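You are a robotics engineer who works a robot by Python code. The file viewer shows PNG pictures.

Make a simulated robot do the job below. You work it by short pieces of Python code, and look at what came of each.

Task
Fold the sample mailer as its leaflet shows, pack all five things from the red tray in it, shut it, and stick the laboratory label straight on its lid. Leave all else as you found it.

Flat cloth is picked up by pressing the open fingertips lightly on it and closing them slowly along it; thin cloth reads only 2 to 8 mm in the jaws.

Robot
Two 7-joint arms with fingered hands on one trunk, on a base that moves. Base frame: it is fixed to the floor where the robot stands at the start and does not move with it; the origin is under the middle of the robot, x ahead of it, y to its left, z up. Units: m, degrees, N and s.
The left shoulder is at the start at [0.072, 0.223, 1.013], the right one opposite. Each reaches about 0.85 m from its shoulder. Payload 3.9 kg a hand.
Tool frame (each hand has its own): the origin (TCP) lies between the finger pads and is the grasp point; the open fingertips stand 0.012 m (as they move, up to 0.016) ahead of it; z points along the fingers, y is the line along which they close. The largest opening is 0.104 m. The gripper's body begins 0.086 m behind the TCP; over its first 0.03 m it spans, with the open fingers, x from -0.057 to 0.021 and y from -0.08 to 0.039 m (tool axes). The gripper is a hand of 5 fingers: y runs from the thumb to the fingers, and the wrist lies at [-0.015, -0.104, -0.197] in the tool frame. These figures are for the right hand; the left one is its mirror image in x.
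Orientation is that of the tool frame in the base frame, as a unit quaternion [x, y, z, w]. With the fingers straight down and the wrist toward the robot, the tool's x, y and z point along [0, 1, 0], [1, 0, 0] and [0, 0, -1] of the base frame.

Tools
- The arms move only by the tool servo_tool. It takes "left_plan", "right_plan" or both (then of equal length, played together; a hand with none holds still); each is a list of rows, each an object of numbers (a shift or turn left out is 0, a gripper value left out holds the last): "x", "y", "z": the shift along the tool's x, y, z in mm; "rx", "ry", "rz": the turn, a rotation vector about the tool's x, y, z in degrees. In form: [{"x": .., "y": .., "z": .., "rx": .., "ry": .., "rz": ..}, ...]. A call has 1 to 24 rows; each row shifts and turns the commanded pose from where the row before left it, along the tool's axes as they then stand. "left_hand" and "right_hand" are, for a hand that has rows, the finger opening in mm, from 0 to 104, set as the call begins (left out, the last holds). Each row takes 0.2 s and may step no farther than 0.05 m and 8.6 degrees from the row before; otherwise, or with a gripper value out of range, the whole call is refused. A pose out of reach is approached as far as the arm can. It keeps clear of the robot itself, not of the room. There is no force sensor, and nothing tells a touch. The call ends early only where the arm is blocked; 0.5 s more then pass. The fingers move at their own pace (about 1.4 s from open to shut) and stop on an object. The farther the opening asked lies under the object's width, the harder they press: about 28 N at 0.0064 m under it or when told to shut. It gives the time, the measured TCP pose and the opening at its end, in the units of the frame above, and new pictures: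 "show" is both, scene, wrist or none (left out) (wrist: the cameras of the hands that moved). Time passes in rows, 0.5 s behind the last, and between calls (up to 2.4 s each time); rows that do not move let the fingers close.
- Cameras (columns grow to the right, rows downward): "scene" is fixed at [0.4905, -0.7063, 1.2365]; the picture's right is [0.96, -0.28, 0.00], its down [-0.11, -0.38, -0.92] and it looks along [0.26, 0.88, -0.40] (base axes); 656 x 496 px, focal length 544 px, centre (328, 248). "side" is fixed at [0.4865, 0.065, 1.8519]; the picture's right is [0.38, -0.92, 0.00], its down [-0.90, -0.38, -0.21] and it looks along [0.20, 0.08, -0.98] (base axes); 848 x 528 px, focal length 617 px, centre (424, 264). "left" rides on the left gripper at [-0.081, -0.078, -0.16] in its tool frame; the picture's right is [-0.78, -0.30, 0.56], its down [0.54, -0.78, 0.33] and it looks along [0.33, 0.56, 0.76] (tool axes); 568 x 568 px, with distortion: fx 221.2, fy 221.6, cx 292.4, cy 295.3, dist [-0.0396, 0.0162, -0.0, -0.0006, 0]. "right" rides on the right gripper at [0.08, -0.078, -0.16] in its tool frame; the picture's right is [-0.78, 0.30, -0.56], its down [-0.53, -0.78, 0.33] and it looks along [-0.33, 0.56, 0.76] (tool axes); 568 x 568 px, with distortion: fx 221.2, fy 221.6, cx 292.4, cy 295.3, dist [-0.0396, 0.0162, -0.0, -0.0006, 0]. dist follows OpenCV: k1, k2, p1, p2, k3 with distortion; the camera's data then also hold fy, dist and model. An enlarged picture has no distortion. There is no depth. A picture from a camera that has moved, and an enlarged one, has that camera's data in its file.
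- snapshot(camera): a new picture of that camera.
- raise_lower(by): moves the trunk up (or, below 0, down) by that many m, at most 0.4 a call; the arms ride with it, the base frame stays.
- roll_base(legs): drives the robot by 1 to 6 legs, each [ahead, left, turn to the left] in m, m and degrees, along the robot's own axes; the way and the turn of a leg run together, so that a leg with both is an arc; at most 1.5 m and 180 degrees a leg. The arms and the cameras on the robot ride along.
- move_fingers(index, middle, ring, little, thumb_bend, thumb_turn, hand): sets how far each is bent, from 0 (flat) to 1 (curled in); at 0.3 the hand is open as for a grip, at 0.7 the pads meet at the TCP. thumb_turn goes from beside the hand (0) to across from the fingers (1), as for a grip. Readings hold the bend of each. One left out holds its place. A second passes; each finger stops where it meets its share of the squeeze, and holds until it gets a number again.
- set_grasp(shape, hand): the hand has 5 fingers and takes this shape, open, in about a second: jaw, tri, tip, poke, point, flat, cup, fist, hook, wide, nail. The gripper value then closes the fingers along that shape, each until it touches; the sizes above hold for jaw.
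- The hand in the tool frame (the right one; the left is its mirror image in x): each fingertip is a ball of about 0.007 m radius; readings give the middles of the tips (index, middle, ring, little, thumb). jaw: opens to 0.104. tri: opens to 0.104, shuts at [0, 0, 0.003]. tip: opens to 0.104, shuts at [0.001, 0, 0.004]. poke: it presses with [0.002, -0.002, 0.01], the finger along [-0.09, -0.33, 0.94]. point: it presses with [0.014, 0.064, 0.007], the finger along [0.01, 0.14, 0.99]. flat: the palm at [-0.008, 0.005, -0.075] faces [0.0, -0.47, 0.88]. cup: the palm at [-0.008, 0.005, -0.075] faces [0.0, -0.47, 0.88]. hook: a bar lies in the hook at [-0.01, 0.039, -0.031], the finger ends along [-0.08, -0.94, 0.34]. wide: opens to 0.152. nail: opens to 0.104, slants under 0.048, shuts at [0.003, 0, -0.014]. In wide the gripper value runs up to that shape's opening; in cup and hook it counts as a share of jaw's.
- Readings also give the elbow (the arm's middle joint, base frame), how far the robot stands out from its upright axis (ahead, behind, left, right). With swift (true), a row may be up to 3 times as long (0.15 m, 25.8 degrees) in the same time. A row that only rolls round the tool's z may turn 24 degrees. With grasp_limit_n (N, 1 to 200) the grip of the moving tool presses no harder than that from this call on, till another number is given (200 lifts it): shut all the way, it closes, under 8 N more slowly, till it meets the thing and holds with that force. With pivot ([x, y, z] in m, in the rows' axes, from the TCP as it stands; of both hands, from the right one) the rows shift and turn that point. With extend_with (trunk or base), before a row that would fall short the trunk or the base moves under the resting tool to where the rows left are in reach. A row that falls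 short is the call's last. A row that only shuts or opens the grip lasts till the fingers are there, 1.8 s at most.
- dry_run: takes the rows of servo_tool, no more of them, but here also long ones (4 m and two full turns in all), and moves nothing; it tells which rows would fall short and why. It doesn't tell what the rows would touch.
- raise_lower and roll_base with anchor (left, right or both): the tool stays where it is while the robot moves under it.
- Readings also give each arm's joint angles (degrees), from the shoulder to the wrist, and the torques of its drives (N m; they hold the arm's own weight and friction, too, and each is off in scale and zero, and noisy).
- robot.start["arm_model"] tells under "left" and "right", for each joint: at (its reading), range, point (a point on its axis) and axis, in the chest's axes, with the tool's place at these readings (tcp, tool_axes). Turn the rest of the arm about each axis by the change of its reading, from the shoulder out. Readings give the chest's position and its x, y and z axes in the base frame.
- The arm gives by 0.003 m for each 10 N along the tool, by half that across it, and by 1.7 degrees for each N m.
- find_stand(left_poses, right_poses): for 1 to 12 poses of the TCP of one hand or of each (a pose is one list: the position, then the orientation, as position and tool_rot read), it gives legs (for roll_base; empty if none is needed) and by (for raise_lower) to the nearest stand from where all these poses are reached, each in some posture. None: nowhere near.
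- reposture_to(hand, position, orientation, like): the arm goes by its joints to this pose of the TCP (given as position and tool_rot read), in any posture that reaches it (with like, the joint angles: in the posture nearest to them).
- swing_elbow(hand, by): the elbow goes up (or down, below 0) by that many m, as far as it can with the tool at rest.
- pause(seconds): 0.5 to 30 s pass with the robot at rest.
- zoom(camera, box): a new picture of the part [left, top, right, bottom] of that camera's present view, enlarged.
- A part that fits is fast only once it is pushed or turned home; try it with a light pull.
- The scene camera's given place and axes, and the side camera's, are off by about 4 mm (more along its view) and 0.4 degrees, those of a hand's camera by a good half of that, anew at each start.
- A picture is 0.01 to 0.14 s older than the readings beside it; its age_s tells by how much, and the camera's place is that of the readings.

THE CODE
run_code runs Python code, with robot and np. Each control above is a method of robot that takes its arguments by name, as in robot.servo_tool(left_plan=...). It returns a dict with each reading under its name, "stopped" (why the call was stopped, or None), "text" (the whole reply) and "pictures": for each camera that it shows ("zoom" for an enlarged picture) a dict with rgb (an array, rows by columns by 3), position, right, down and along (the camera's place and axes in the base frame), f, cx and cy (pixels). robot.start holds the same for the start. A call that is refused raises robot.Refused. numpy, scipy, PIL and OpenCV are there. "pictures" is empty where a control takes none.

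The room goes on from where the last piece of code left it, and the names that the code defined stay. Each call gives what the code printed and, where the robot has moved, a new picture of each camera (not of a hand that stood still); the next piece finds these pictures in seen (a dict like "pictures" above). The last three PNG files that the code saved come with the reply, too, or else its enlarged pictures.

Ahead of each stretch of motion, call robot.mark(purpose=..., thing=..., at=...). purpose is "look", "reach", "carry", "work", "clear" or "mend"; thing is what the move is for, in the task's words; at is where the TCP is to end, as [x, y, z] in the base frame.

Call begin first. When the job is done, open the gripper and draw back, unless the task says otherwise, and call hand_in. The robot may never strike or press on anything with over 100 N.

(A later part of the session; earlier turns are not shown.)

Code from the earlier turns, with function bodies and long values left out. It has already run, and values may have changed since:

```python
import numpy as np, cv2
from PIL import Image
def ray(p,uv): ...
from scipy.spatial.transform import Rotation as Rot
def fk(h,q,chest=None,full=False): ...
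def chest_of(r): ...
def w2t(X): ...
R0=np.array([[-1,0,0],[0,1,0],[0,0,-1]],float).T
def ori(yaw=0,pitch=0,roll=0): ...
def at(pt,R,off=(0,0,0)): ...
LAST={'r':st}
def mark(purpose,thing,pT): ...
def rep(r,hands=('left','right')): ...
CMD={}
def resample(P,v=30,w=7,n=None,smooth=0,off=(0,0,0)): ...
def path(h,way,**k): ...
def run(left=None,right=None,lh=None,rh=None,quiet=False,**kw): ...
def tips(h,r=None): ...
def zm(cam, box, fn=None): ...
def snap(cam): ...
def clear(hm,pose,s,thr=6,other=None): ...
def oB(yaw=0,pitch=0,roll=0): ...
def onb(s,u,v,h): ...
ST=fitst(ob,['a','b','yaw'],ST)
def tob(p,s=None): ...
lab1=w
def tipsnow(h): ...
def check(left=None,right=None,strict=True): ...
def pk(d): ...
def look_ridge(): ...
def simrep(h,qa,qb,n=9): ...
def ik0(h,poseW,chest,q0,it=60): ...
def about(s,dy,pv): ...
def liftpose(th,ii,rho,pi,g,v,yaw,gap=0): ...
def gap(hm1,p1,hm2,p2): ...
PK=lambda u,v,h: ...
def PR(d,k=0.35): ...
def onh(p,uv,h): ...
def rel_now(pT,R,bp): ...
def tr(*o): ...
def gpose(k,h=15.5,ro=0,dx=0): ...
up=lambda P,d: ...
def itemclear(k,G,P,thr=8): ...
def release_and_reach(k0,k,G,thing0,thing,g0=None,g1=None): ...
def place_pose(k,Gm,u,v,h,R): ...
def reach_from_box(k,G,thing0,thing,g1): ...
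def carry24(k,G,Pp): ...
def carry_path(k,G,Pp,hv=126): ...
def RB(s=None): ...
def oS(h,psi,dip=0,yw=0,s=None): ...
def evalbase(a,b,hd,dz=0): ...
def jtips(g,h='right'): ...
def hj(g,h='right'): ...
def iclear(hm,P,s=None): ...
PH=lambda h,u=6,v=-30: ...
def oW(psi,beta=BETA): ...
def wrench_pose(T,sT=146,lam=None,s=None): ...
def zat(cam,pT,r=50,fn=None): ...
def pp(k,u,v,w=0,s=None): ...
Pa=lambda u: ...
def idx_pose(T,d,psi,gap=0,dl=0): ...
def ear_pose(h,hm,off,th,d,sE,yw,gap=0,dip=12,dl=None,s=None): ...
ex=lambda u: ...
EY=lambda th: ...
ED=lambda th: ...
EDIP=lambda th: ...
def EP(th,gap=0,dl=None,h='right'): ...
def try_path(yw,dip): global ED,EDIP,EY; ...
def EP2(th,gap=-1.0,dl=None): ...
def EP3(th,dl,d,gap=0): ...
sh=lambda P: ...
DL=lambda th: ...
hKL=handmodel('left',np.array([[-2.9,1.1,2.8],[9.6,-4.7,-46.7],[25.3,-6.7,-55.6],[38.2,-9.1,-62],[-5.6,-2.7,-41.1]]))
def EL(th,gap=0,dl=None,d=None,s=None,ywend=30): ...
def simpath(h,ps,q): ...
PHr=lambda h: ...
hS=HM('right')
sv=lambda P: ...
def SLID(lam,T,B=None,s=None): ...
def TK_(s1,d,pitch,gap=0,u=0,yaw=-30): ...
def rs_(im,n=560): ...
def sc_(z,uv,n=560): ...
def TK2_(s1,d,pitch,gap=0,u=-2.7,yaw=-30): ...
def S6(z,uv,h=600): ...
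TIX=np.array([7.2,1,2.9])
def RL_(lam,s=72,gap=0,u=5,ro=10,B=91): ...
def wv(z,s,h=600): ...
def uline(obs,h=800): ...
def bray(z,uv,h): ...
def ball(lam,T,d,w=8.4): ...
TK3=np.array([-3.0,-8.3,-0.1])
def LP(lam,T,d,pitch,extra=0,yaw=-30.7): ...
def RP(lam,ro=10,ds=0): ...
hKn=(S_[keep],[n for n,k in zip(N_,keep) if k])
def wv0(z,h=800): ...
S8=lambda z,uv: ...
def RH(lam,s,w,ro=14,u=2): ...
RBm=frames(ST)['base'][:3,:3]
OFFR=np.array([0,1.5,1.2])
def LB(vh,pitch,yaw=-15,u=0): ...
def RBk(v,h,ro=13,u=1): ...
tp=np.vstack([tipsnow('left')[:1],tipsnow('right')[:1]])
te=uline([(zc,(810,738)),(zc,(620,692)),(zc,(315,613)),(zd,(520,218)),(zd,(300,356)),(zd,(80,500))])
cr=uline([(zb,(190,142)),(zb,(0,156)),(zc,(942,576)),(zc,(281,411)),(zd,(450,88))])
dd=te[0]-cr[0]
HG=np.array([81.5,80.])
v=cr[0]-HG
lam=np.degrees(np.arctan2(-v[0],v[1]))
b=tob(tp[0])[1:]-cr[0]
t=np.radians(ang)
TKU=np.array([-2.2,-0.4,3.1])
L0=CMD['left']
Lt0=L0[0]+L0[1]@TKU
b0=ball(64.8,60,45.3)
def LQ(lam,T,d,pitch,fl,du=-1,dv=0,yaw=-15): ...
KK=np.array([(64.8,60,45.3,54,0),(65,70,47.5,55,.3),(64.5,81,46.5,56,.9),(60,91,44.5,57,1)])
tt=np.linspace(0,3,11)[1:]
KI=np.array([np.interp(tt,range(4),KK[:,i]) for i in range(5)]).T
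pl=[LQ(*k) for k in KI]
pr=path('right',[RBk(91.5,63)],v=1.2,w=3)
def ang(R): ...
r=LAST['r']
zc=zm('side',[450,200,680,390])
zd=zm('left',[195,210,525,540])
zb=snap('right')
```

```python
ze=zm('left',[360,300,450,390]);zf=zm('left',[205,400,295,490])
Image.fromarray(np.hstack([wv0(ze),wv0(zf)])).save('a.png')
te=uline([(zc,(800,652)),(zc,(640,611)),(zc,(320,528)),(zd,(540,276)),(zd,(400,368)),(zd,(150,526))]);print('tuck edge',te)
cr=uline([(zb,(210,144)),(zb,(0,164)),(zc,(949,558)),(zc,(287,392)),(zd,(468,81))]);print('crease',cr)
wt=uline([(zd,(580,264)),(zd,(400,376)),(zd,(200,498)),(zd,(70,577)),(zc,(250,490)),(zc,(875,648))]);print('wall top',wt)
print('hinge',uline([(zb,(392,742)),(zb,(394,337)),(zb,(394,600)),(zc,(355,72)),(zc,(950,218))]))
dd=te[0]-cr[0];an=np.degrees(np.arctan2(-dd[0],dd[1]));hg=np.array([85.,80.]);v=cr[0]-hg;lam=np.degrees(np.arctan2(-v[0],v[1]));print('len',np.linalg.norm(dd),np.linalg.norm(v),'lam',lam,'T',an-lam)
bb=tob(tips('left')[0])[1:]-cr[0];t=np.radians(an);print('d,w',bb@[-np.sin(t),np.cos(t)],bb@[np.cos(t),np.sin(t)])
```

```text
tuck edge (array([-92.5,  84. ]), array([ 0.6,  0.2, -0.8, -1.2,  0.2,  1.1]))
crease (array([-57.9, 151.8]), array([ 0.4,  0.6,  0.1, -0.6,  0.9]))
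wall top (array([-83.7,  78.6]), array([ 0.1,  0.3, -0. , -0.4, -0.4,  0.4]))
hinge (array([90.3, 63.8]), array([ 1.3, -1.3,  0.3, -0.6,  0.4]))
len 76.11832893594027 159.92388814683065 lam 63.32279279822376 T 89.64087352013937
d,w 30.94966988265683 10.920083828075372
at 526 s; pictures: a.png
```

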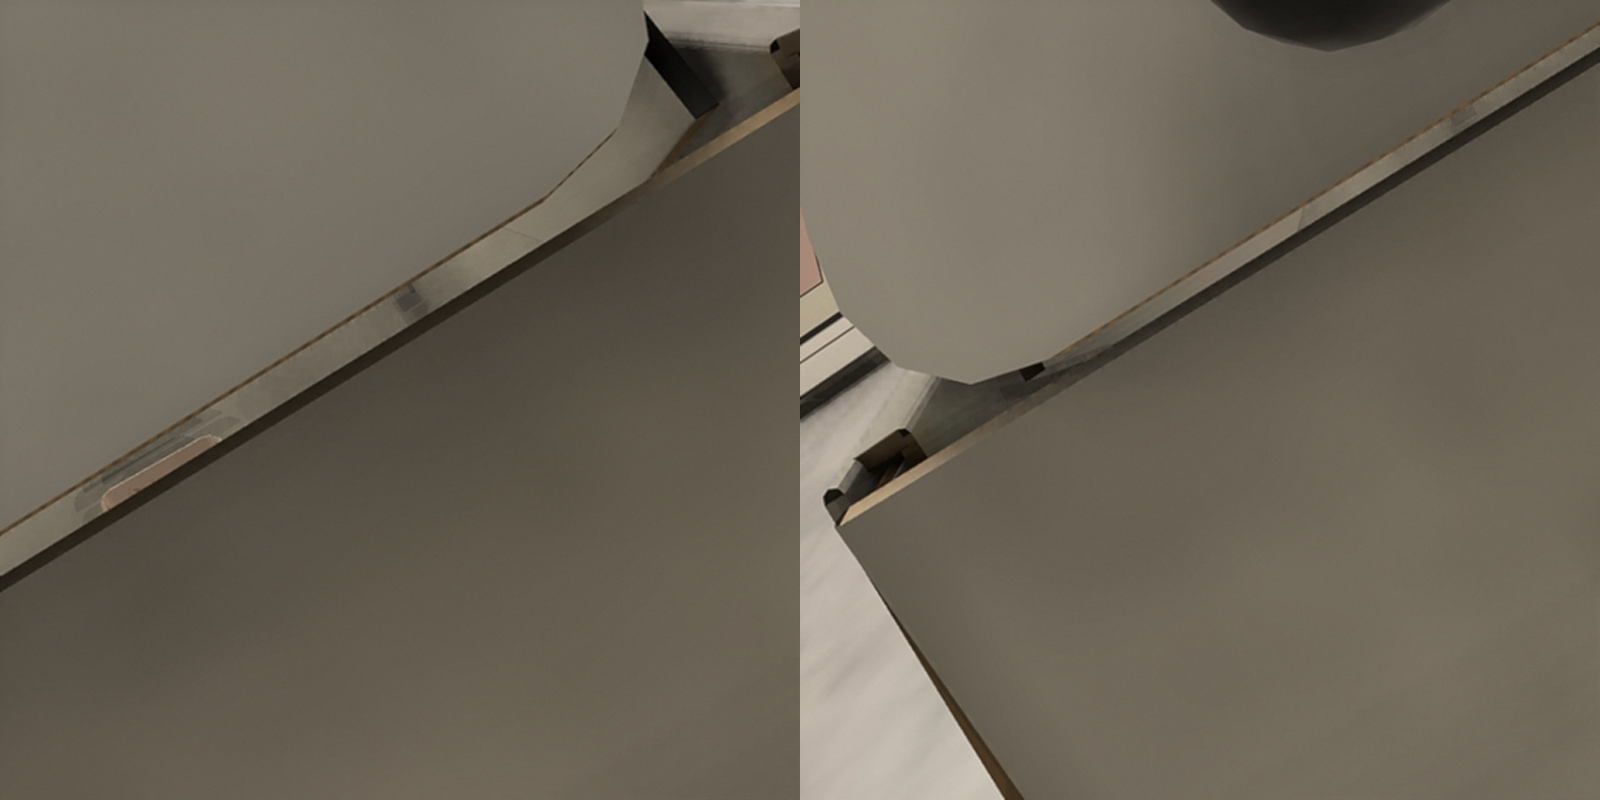

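```python
ST['b']+=3.5*np.cos(np.radians(ST['yaw']));ST['a']+=-3.5*np.sin(np.radians(ST['yaw']));ST.update(SLID(63.3,89.6,90))
HG=np.array([81.5,80.]);TKU=np.array([-3.3,-1.1,2.0]);L0=CMD['left'];Lt0=L0[0]+L0[1]@TKU;b0=ball(63.3,89.6,31)
def LQ(lam,T,d,pitch,du=0,dv=0,yaw=-15):
    db=ball(lam,T,d)-b0;return at(Lt0+RBm@np.array([du,db[0]+dv,db[1]]),oB(yaw,pitch),TKU)
KK=np.array([(63.3,89.6,31,57),(61,94,30.3,57.5),(60.3,102,29.3,58)])
tt=np.linspace(0,2,7)[1:];KI=np.array([np.interp(tt,range(3),KK[:,i]) for i in range(4)]).T
pl=[LQ(*k,dv=0.15*i) for i,k in enumerate(KI)]
def meas(P_): return (P_[0]+np.array([0.8,-3.6,1.5]),P_[1])
for k,a in zip(KI,pl): print(np.round(k,1),np.round(tob(a[0]),1),clear(hKn,meas(a),SLID(k[0],k[1],90),15))
for l in(64,68,72):
    a=LQ(l,101,29.3,60);print(l,np.round(tob(a[0]),1),clear(hKn,meas(a),SLID(l,101,90),15))
check(left=pl)
r=run(left=pl);print(r['left_fingertips'][0])
print(np.round([tob(tips(h)[0]) for h in('left','right')],1),ball(*KI[-1][:3]))
zc=zm('side',[450,200,680,390]);zd=zm('left',[195,210,525,540]);zb=snap('right')
Image.fromarray(np.hstack([wv0(zb),wv0(zd)])).save('a.png');Image.fromarray(wv0(zc)).save('b.png')
```

```text
[62.5 91.1 30.8 57.2] [ -1.9 -80.5 131.6] []
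[61.8 92.5 30.5 57.3] [ -2.  -79.  133.4] []
[61.  94.  30.3 57.5] [ -2.  -77.4 135.3] []
[60.8 96.7 30.  57.7] [ -2.  -75.8 135.3] []
[60.5 99.3 29.6 57.8] [ -2.  -74.2 135.4] []
[ 60.3 102.   29.3  58. ] [ -2.  -72.5 135.5] []
64 [ -2.  -77.  125.6] []
68 [ -2.  -79.6 114.3] []
72 [ -2.  -81.5 102.9] ['L:midP 15', 'T:midP 14']
t 530.0 stopped: None
left [-46.9  89.9 137.5] [-21.8  58.    0.1]  meas-cmd [ 0.2 -3.8  2. ] rot [0.1 0.1 0.2] fk-meas [ 0.6 -2.2  0.7] open 0.0001 
   q [14.6, 24.4, -43.7, 121.2, -28.8, -25.9, 51.5] tq [8.81, -0.06, 3.96, 3.99, -0.39, 0.14, -0.01] elbow [-335. -326.   63.]
[-0.0016, 0.0002, 0.0026]
[[  0.8 -74.4 136.3]
 [  1.5  88.7  62. ]] [-74.39156744 133.91428326]
at 531 s; pictures: scene, left, side, a.png, b.png
```

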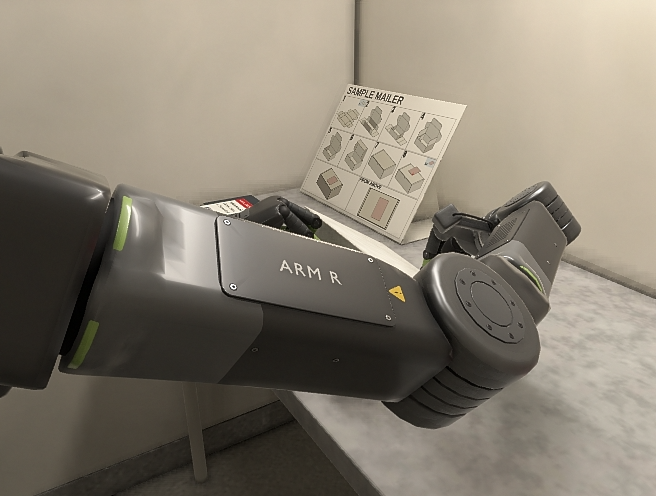

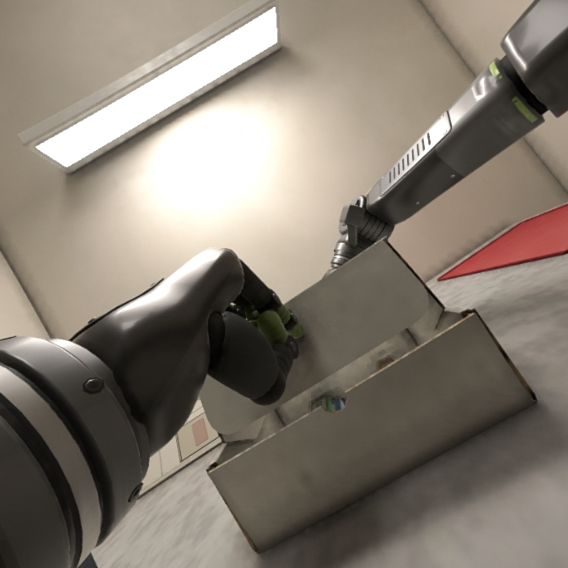

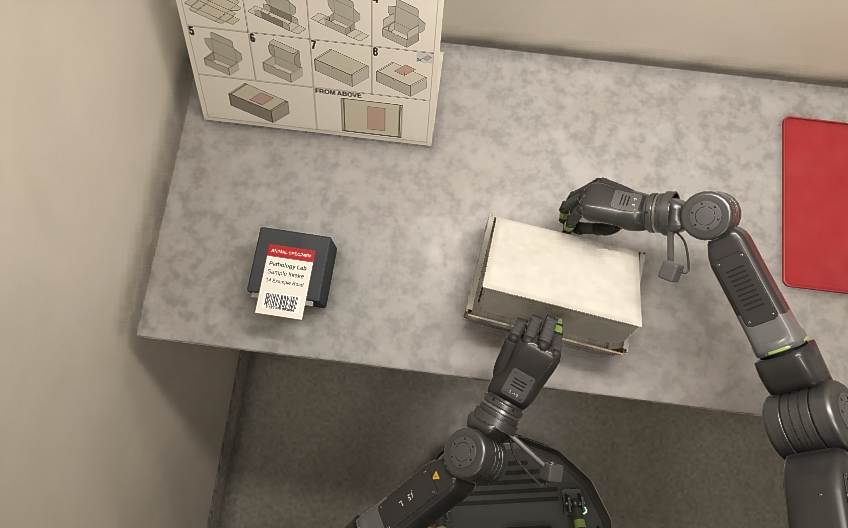

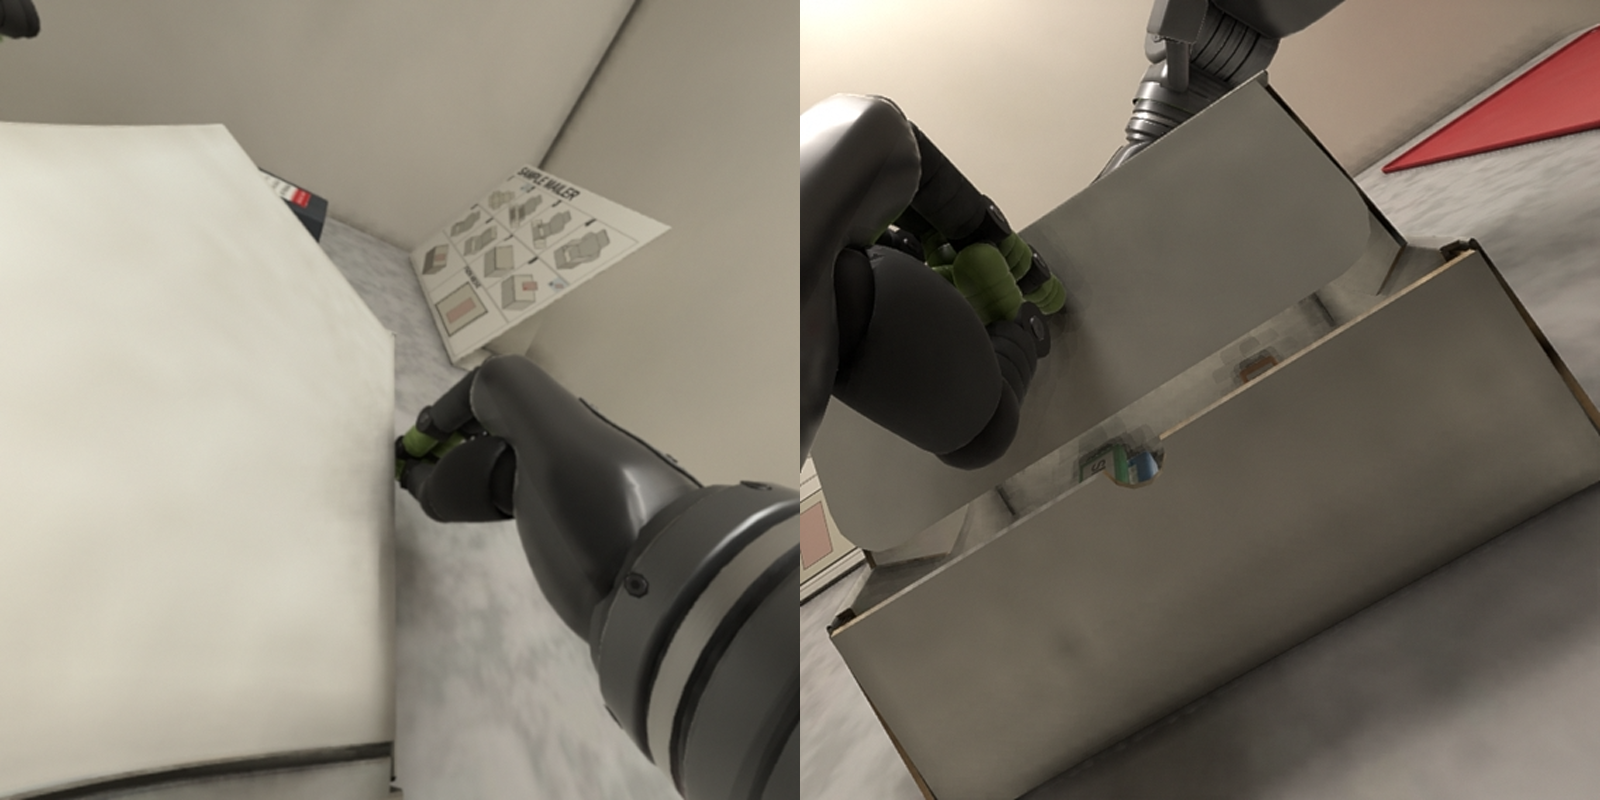

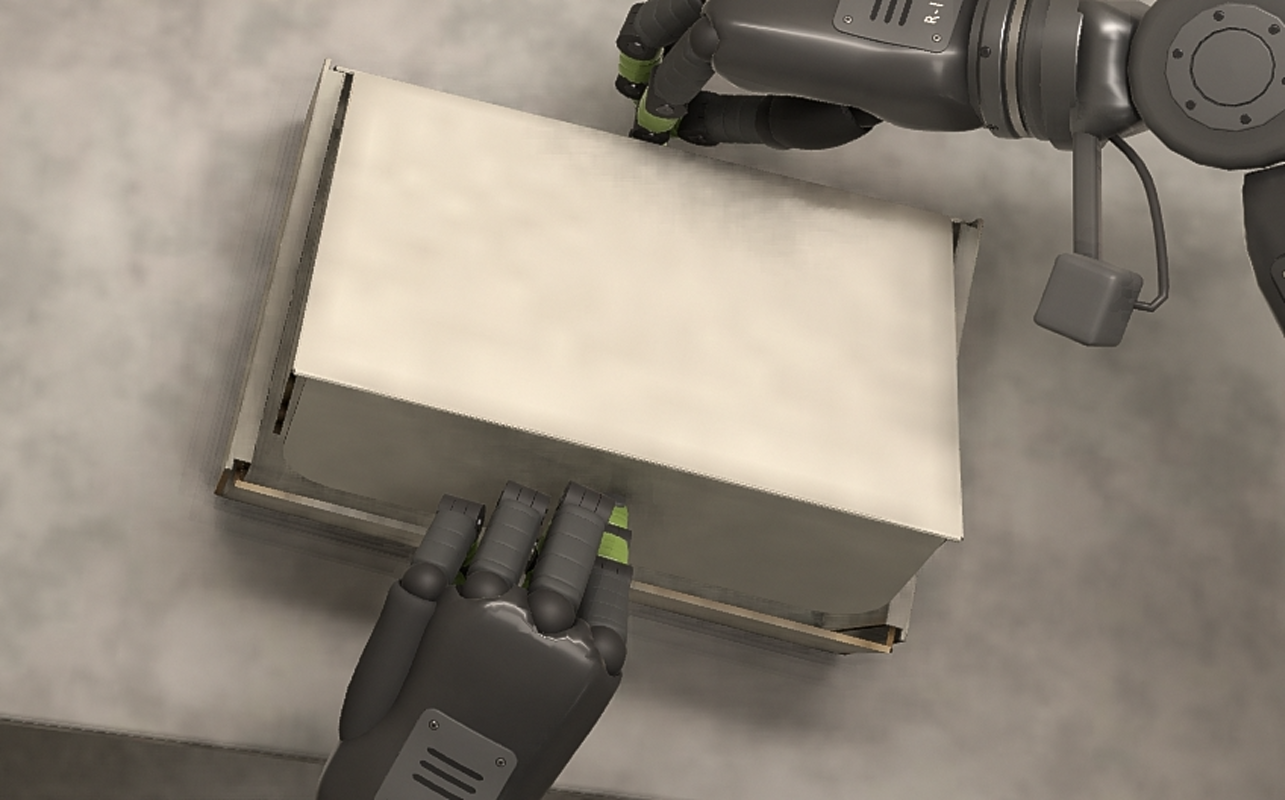

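```python
te=uline([(zc,(830,612)),(zc,(660,573)),(zc,(340,488)),(zd,(520,290)),(zd,(340,397)),(zd,(110,535))]);print('tuck edge',te)
cr=uline([(zb,(223,124)),(zb,(0,123)),(zc,(962,540)),(zc,(293,372)),(zd,(464,71))]);print('crease',cr)
wt=uline([(zd,(640,270)),(zd,(400,415)),(zd,(200,533)),(zd,(70,610)),(zc,(250,487)),(zc,(875,645))]);print('wall top',wt)
dd=te[0]-cr[0];an=np.degrees(np.arctan2(-dd[0],dd[1]));v=cr[0]-HG;lam=np.degrees(np.arctan2(-v[0],v[1]));print('len',np.linalg.norm(dd),np.linalg.norm(v),'lam',lam,'T',an-lam,'tip radius',np.linalg.norm(te[0]-HG),'wall radius',np.linalg.norm(wt[0]-HG))
bb=tob(tips('left')[0])[1:]-cr[0];t=np.radians(an);print('d,w',bb@[-np.sin(t),np.cos(t)],bb@[np.cos(t),np.sin(t)])
```

```text
tuck edge (array([-80.6,  91.2]), array([-0.2,  1. , -0.9,  0.9,  0. , -0.9]))
crease (array([-56.1, 163.2]), array([ 0.4,  0.1,  0.4, -0.5,  0.4]))
wall top (array([-86.1,  78.4]), array([ 0.5,  0.5, -0.3, -0.7, -0.4,  0.4]))
len 76.05425694857584 160.79800993793424 lam 58.84069549165563 T 102.36700618485833 tip radius 162.4864609744455 wall radius 167.60763705750404
d,w 31.382878415658418 8.692761413369535
at 531 s; pictures: none, as the robot has not moved
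```

```python
TKU=np.array([-1.6,0.2,2.6]);L0=CMD['left'];Lt0=L0[0]+L0[1]@TKU;b0=ball(58.8,102.4,31.4)
KK=np.array([(58.8,102.4,31.4,58),(64,102.6,31.4,59),(69,101.7,31,60),(74.5,100,30.5,60)])
tt=np.linspace(0,3,10)[1:];KI=np.array([np.interp(tt,range(4),KK[:,i]) for i in range(4)]).T
pl=[LQ(*k) for k in KI]
for k,a in zip(KI,pl): print(np.round(k,1),np.round(tob(a[0]),1),clear(hKL,meas(a),SLID(k[0],k[1],90),8))
check(left=pl);print(np.round(simpath('left',pl,r['left_joint angles'])[0][-1]))
mark('work','mailer lid: slide the tuck into the box',pl[-1][0])
r=run(left=pl);print(r['left_fingertips'][0])
print(np.round([tob(tips(h)[0]) for h in('left','right')],1),ball(*KI[-1][:3]))
zc=zm('side',[450,200,680,390]);zd=zm('left',[195,190,525,520]);zb=snap('right')
Image.fromarray(np.hstack([wv0(zb),wv0(zd)])).save('a.png');Image.fromarray(wv0(zc)).save('b.png')
```

```text
[ 60.5 102.5  31.4  58.3] [ -2.  -74.1 130.8] ['T:idxT 1']
[ 62.3 102.5  31.4  58.7] [ -2.  -75.6 126. ] ['T:idxT 1']
[ 64.  102.6  31.4  59. ] [ -2.  -76.9 121.1] ['T:idxT 1']
[ 65.7 102.3  31.3  59.3] [ -2.  -78.2 116.7] ['T:idxT 1']
[ 67.3 102.   31.1  59.7] [ -2.  -79.3 112.2] ['T:idxT 1']
[ 69.  101.7  31.   60. ] [ -2.  -80.3 107.7] ['T:idxT 1']
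[ 70.8 101.1  30.8  60. ] [ -2.  -81.4 102.7] ['T:idxT 1']
[ 72.7 100.6  30.7  60. ] [ -2.  -82.3  97.8] ['T:idxT 1']
[ 74.5 100.   30.5  60. ] [ -2.  -83.1  92.8] ['T:idxT 1']
[  5.  19. -37. 114. -39. -12.  54.]
t 535.6 stopped: None
left [-48.   80.9  92.5] [-22.   60.1  -0.1]  meas-cmd [ 0.4 -2.3 -0.3] rot [ 0.  -0.1  0. ] fk-meas [ 0.1 -2.4  1.5] open 0.0001 
   q [4.1, 19.1, -36.8, 115.5, -38.2, -12.4, 53.0] tq [7.27, -0.85, 3.35, 5.46, -0.32, 0.24, 0.0] elbow [-301. -376.   47.]
[-0.0019, 0.0029, 0.0042]
[[  1.9 -80.9  92.9]
 [  1.5  88.7  62. ]] [-83.96549603  93.20366044]
at 537 s; pictures: scene, left, side, a.png, b.png
```

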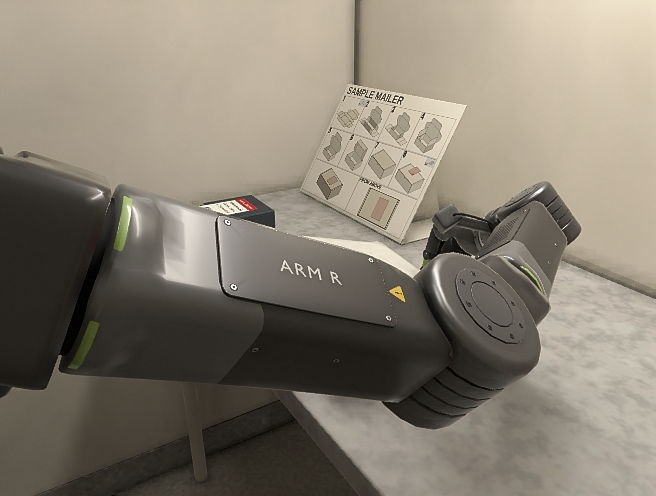

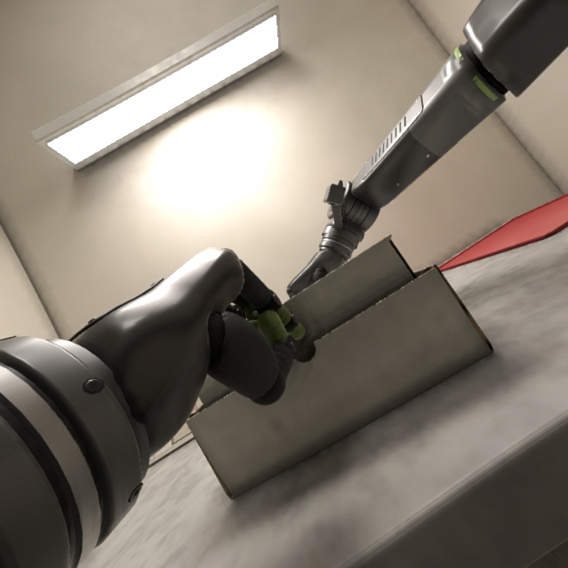

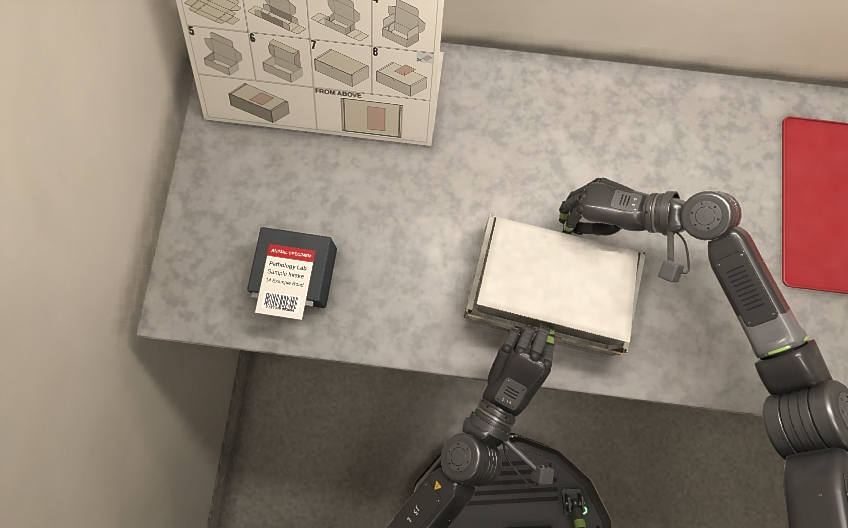

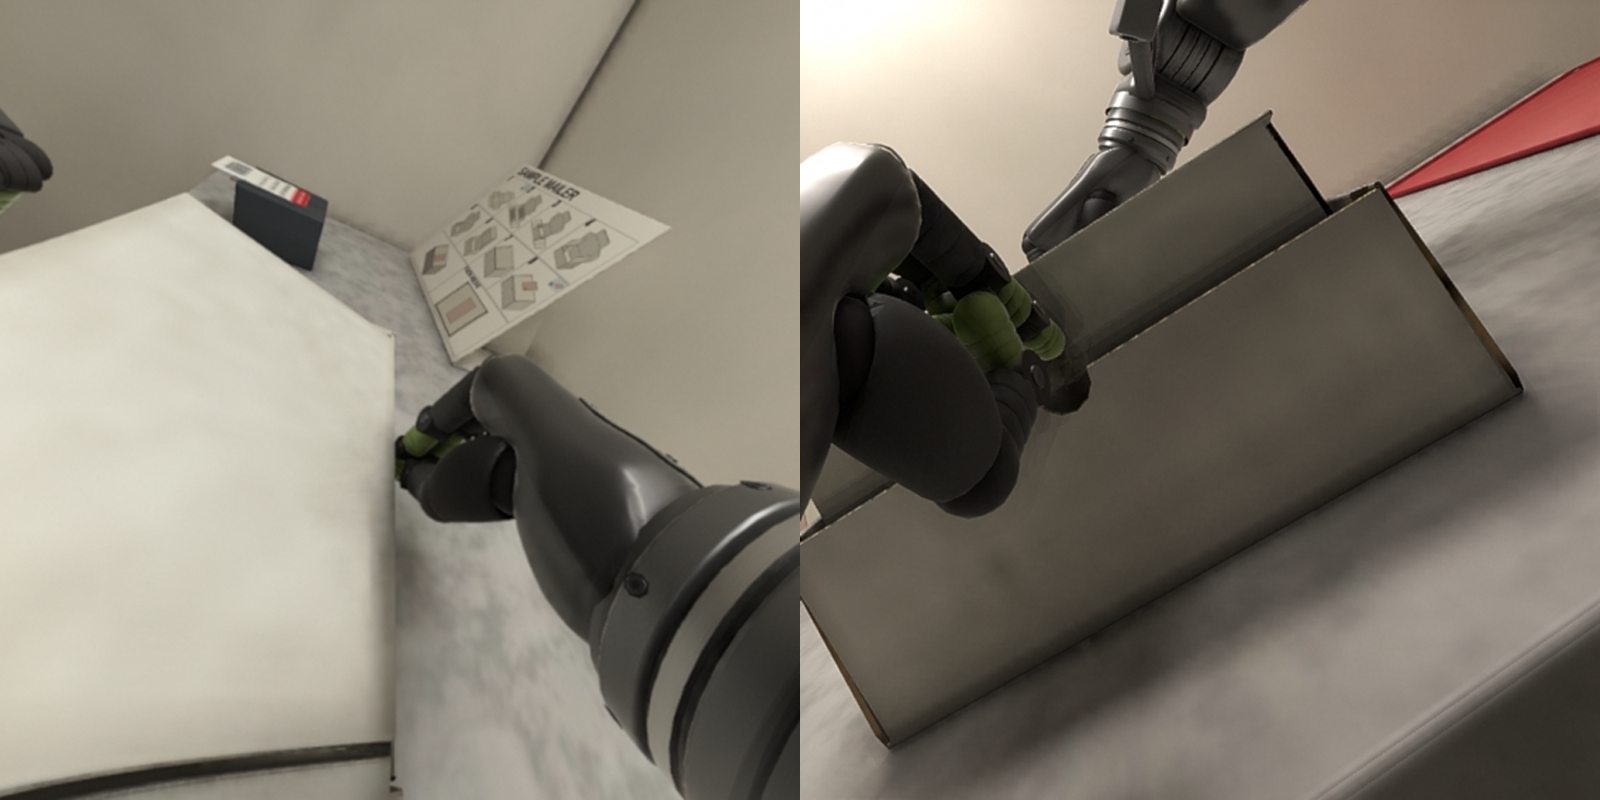

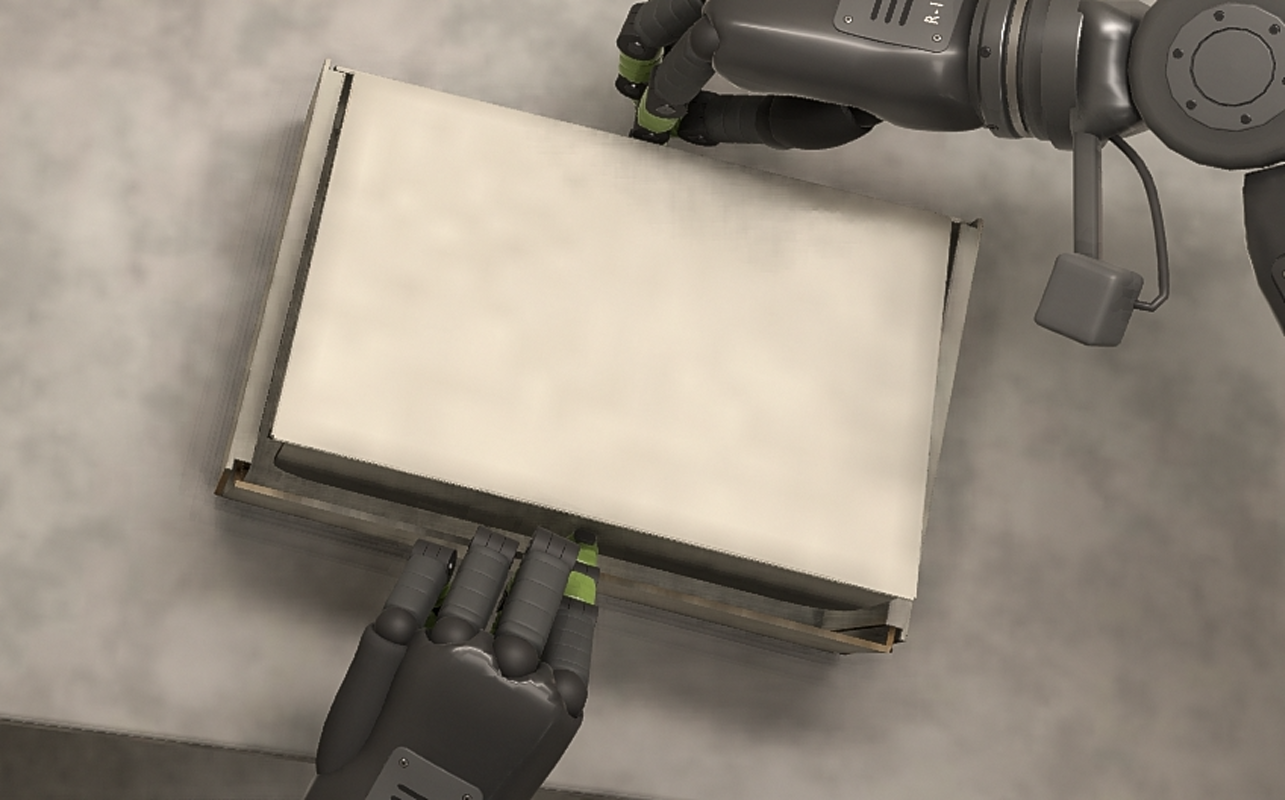

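```python
z1=zm('side',[235,215,355,330]);z2=zm('right',[135,90,245,200]);z3=zm('scene',[185,180,285,255])
Image.fromarray(np.hstack([wv0(z1,600),wv0(z2,600)])).save('a.png')
print(type(lab1),lab1['rgb'].shape, np.round(w2t(lab1['position'])))
Image.fromarray(np.hstack([wv0(lab1,700),wv0(z3,700)])).save('b.png')
```

```text
<class 'dict'> (568, 568, 3) [-392.   41.  195.]
at 539 s; pictures: a.png, b.png
```

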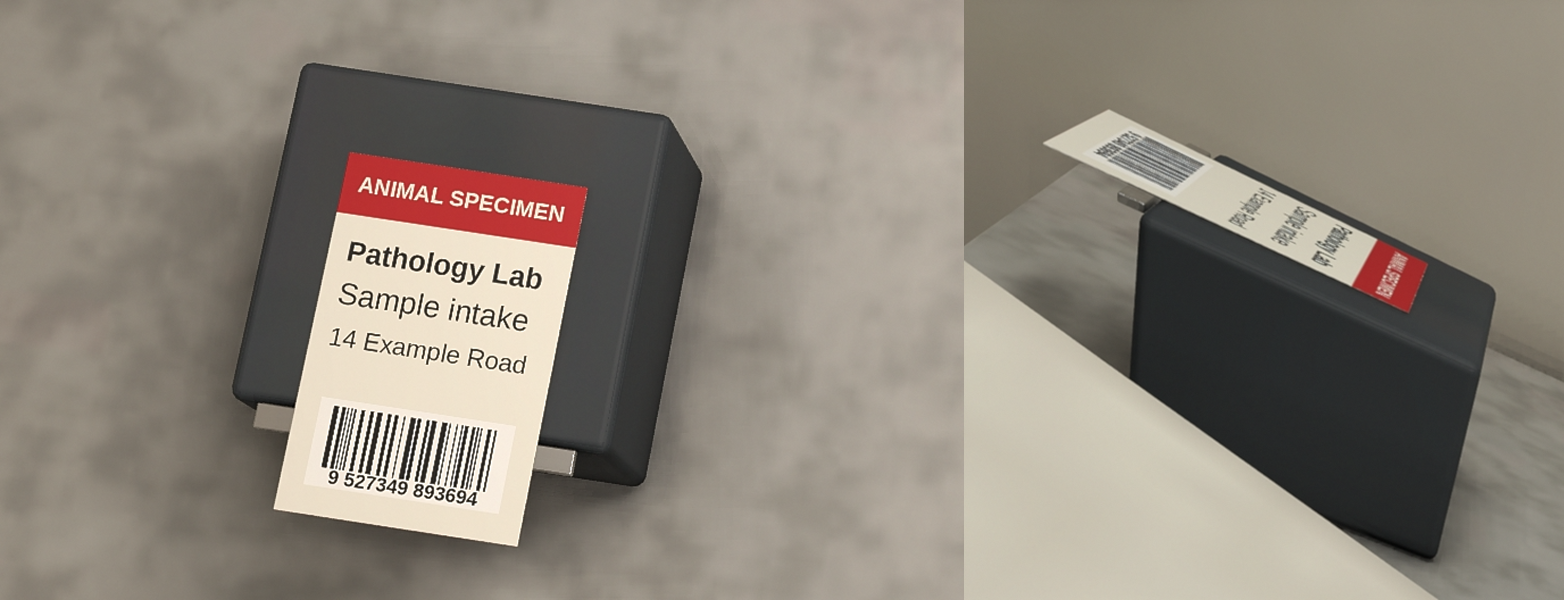

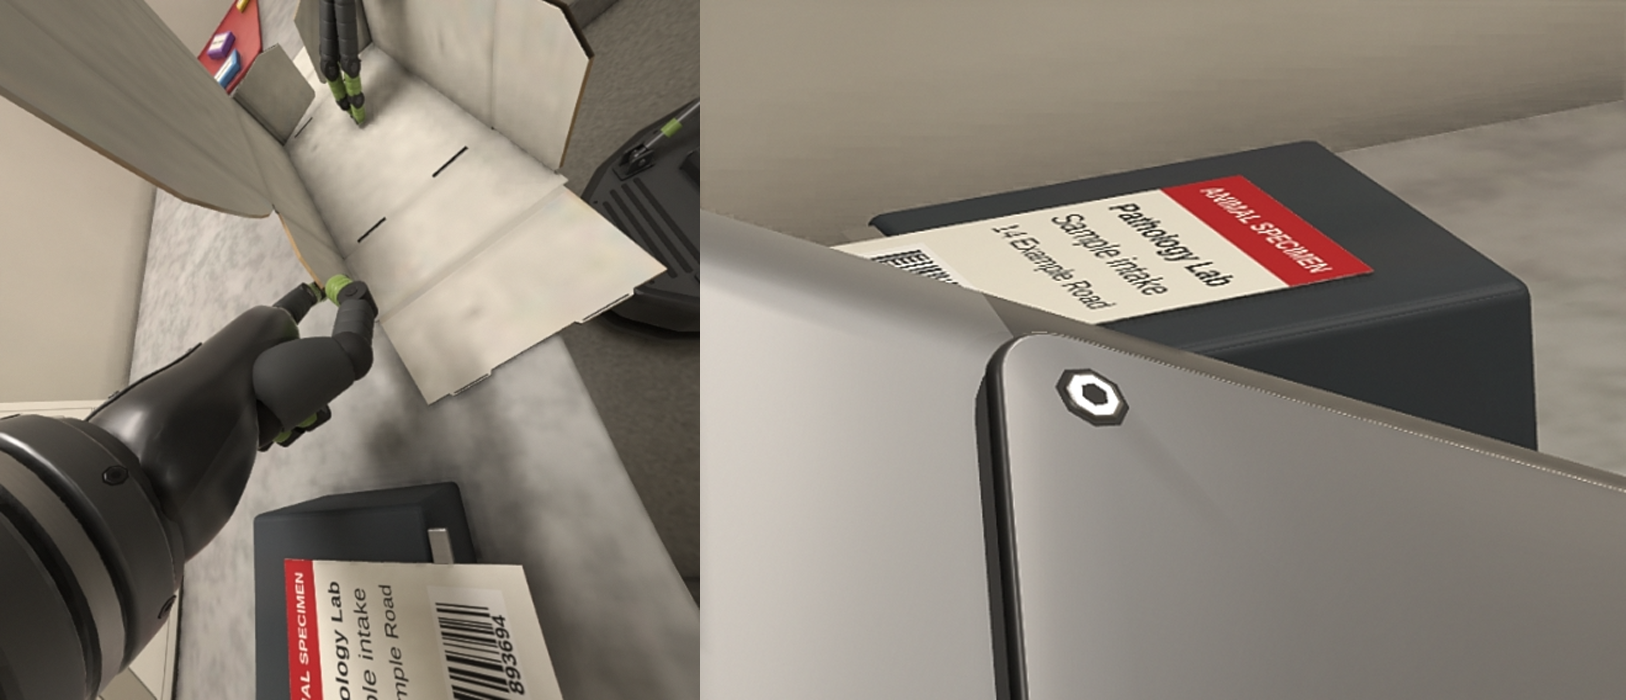

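```python
def tri2(obs):
    A=np.zeros((3,3));b_=np.zeros(3);L_=[]
    for z,uv,h in obs:
        k=z['rgb'].shape[0]/h;o,d=ray(z,(uv[0]*k,uv[1]*k));o_=w2t(o);d=w2t(o+d)-o_;d/=np.linalg.norm(d);M=np.eye(3)-np.outer(d,d);A+=M;b_+=M@o_;L_.append((M,o_))
    x=np.linalg.solve(A,b_);return x,np.round([np.linalg.norm(M@(x-o)) for M,o in L_],1)
LC={}
for k,obs in dict(BL=[(z1,(349,153),600),(z2,(464,262),600),(z3,(541,175),700)],BR=[(z1,(588,187),600),(z2,(446,312),600),(z3,(675,271),700),(lab1,(284,560),700)],
  FR=[(z1,(518,546),600),(z2,(80,143),600),(lab1,(523,566),700)],FL=[(z1,(274,509),600),(z2,(145,110),600)],
  barF=[(z1,(572,476),600),(z2,(153,192),600),(lab1,(446,529),700)],barB=[(z1,(577,451),600),(z2,(177,203),600),(lab1,(429,530),700)]).items():
    LC[k],e=tri2(obs);print(k,np.round(LC[k],1),e)
print(np.linalg.norm(LC['BL']-LC['BR']),np.linalg.norm(LC['FL']-LC['FR']),np.linalg.norm(LC['BL']-LC['FL']),np.linalg.norm(LC['BR']-LC['FR']))
```

```text
BL [-505.7  170.4   74. ] [0.5 0.9 0.5]
BR [-429.8  169.    74.1] [0.4 1.1 0.4 1.2]
FR [-433.1   55.3   73.3] [0.5 1.1 0.7]
FL [-508.8   56.9   73.3] [0.8 0.8]
barF [-420.3   78.9   72.6] [0.3 1.4 1.1]
barB [-420.1   86.2   72.8] [0.7 1.8 1.1]
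75.88362161811287 75.69625352988866 113.61762100941229 113.82755025653167
at 539 s; pictures: none, as the robot has not moved
```

```python
LY=np.degrees(np.arctan2(*( (LC['FL']+LC['FR']-LC['BL']-LC['BR'])[[0]].tolist()+[-(LC['FL']+LC['FR']-LC['BL']-LC['BR'])[1]])));print('label yaw',LY)
LF=(LC['FL']+LC['FR'])/2;LD=np.array([-np.sin(np.radians(LY)),np.cos(np.radians(LY)),0]);LF[2]=73.5
ch=chest_of(LAST['r']);q0=LAST['r']['left_joint angles'];cur=CMD['left']
def elbow(q): 
    p,R,P,A=fk('left',q,ch,True);return np.round(w2t(P[3])),np.round(w2t(P[5]))
for yw in(0,12,25):
  for pt in(76,86):
    G=at(LF+LD*11,ori(LY+yw,pt),(0,0,3.5));Pre=(G[0]-LD*45,G[1]);Out=(cur[0]+[-15,-45,5],cur[1])
    Pl=at(onb(ST,20,-47,102),oB(yw,pt-12),(0,0,3.5))
    o,m=simpath('left',resample([cur,Out,Pre,G],v=15,w=4),q0);o2,m2=simpath('left',resample([G,(G[0]+[0,-10,60],G[1]),(Pl[0]+[0,0,40],Pl[1]),Pl],v=15,w=4),o[-1])
    print(yw,pt,np.round(o[-1]),round(m),np.abs(np.diff(o,axis=0)).max().round(),elbow(o[-1]),'|',np.round(o2[-1]),round(m2),np.abs(np.diff(o2,axis=0)).max().round(),elbow(o2[-1])[0])
```

```text
label yaw -1.614976667355787
0 76 [ -1.  23.  19.  82. -26.  41.  54.] 21 3.0 (array([-332., -407.,   58.]), array([-492., -152.,   21.])) | [ -6. -12. -25. 107. -59.  -5.  43.] 11 5.0 [-122. -399.   40.]
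0 86 [  4.  18.  22.  72. -22.  55.  47.] 21 3.0 (array([-313., -376.,   50.]), array([-492., -140.,  -17.])) | [ -9. -23. -14. 100. -48.  20.  25.] 0 4.0 [ -65. -405.   61.]
12 76 [ -1.  12.  24.  89. -31.  32.  48.] 21 3.0 (array([-274., -401.,   39.]), array([-446., -152.,   21.])) | [-17. -41. -11. 104. -65.  14.  23.] -18 5.0 [  25. -409.  122.]
12 86 [  4.   8.  28.  79. -26.  48.  40.] 21 3.0 (array([-260., -371.,   36.]), array([-448., -140.,  -17.])) | [-15. -40.  -6.  97. -49.  29.   9.] -17 3.0 [  17. -401.  115.]
25 76 [  1.  -2.  30.  94. -37.  26.  40.] 21 3.0 (array([-203., -374.,   31.]), array([-397., -141.,   21.])) | [-22. -63.  -0.  96. -56.  32.  -4.] -41 4.0 [  93. -376.  213.]
25 86 [  6.  -4.  34.  84. -30.  43.  30.] 18 4.0 (array([-198., -348.,   32.]), array([-402., -129.,  -17.])) | [-15. -56.   4.  89. -47.  43.  -9.] -35 3.0 [  72. -375.  177.]
at 539 s; pictures: none, as the robot has not moved
```

```python
ST.update(SLID(74,102,90))
def RBk(v,h,ro=13,u=1): return at(onb(ST,u,v,h)+OFFR,oB(80,18,ro),TIX)
way=[RBk(98,80),RBk(92,108,11),RBk(50,124,9),RBk(-10,136,7),RBk(-32,130,6)]
pr=path('right',way,v=17,w=4);n1=len(pr)
pr+=resample([way[-1],RBk(-35,120,6),RBk(-40,102,4),RBk(-42,84,2)],v=5.5,w=3)
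L0=CMD['left'];Le=(L0[0]+RBm@[0,-1.5,0],L0[1]);Lo=(L0[0]+RBm@[-14,-42,6],oB(-12,64))
pl=[Le]*(n1+1)+resample([Le,(Le[0]+RBm@[0,-12,1],Le[1]),Lo],v=9,w=3)
n=max(len(pl),len(pr));pl+=[pl[-1]]*(n-len(pl))
for i,(a,b_) in enumerate(zip(pl,pr)): print(np.round(tob(b_[0])),clear(hS,b_,ST if i<n1+2 else SLID(90,90,90),5,(hKL,meas(a))))
check(left=pl,right=pr)
mark('work','mailer lid: press it shut',pr[-1][0]);r01=LAST['r']
r=run(left=pl,right=pr);print(np.round(tob(tips('right')[0]),1),np.round(tob(tips('right')[1]),1))
```

```text
[  4. 105.  79.] []
[  4. 104.  94.] []
[  4. 101. 110.] []
[  4.  86. 116.] []
[  4.  71. 122.] []
[  4.  55. 127.] []
[  4.  40. 130.] []
[  4.  24. 134.] []
[  4.   8. 137.] []
[  4.  -8. 137.] []
[  4. -24. 133.] []
[  4. -25. 128.] []
[  4. -27. 123.] ['L:idxT 0']
[  4. -28. 118.] []
[  4. -29. 113.] []
[  4. -31. 108.] []
[  4. -32. 103.] []
[  4. -32.  98.] []
[  4. -33.  93.] ['L:midT 2']
[  4. -34.  87.] ['L:midT -3']
t 546.6 stopped: None
left [-66.8  40.   99.4] [-19.1  64.2   0.1]  meas-cmd [ 0.6 -3.2  0.6] rot [ 0.2  0.  -0.2] fk-meas [-0.5 -2.   1.2] open 0.0001 
   q [-9.5, 13.9, -27.3, 120.0, -47.3, -2.5, 53.4] tq [4.74, -1.1, 1.3, 6.71, 0.02, 0.68, 0.08] elbow [-260. -442.   47.]
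right [-37.4 129.7  88.3] [72.8 18.   2. ]  meas-cmd [-0.8 -1.9  0.9] rot [-0.   0.  -0.3] fk-meas [-0.  -4.4  1.3] open 0.0 
   q [57.3, 37.6, -62.9, 99.2, 76.6, -43.7, -13.5] tq [15.4, 2.18, 3.73, 2.56, 0.35, 0.45, -0.05] elbow [382. -51. 212.]
[  1.1 -42.7  85.5] [  1.8 -24.6  86.2]
at 547 s; pictures: scene, right, left, side
```

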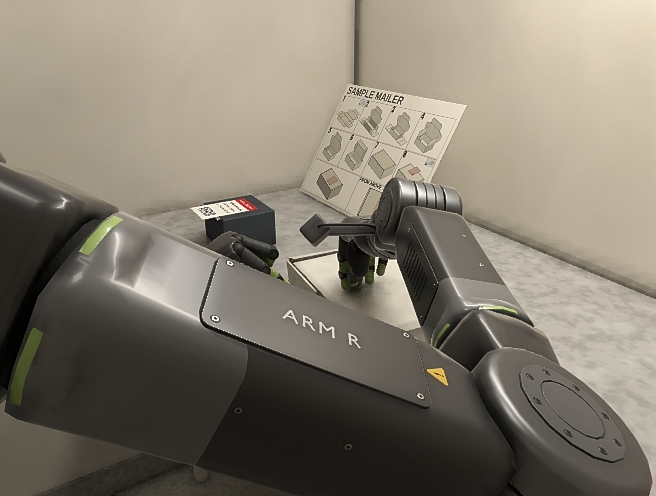

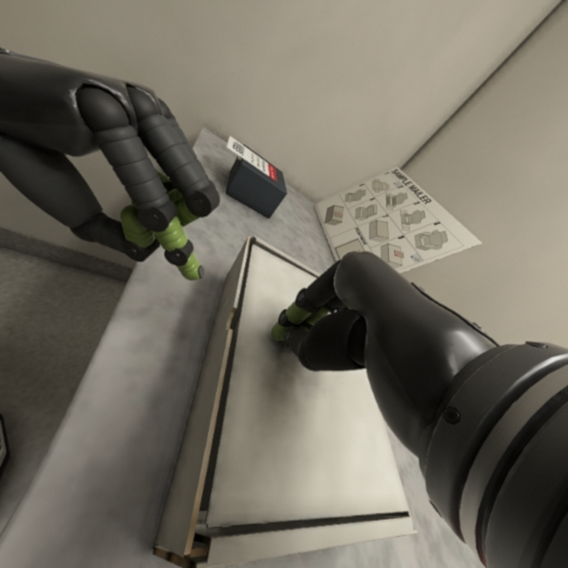

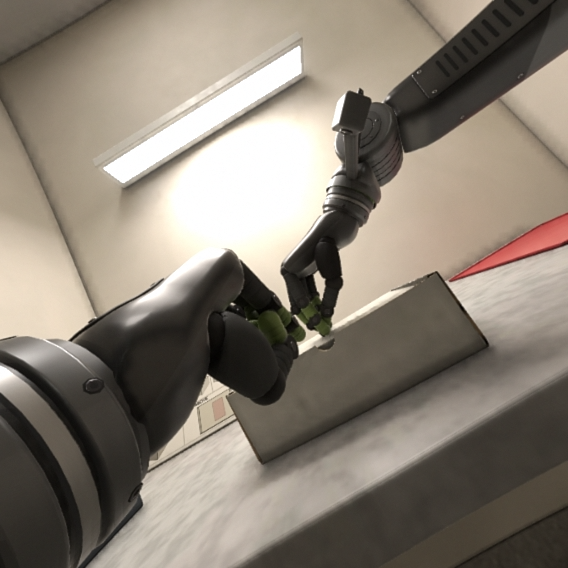

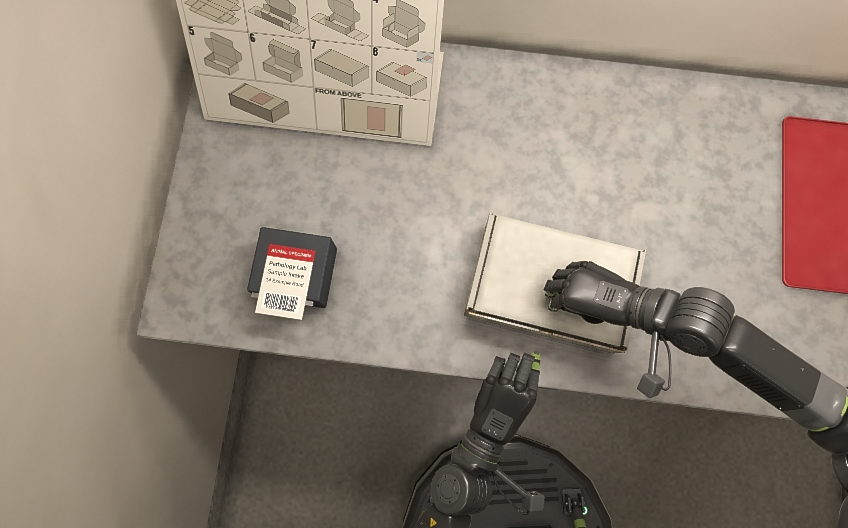

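```python
zc=zm('side',[450,195,680,385]);ze=zm('right',[140,448,260,568]);zf=zm('right',[200,210,330,340]);zg=zm('scene',[270,225,380,310]);zh=zm('left',[290,250,470,430])
Image.fromarray(np.vstack([np.hstack([wv0(ze,600),wv0(zf,600)]),np.hstack([rs_(zg['rgb'],600),wv0(zh,600)])])).save('a.png');Image.fromarray(wv0(zc)).save('b.png')
```

```text
at 550 s; pictures: a.png, b.png
```

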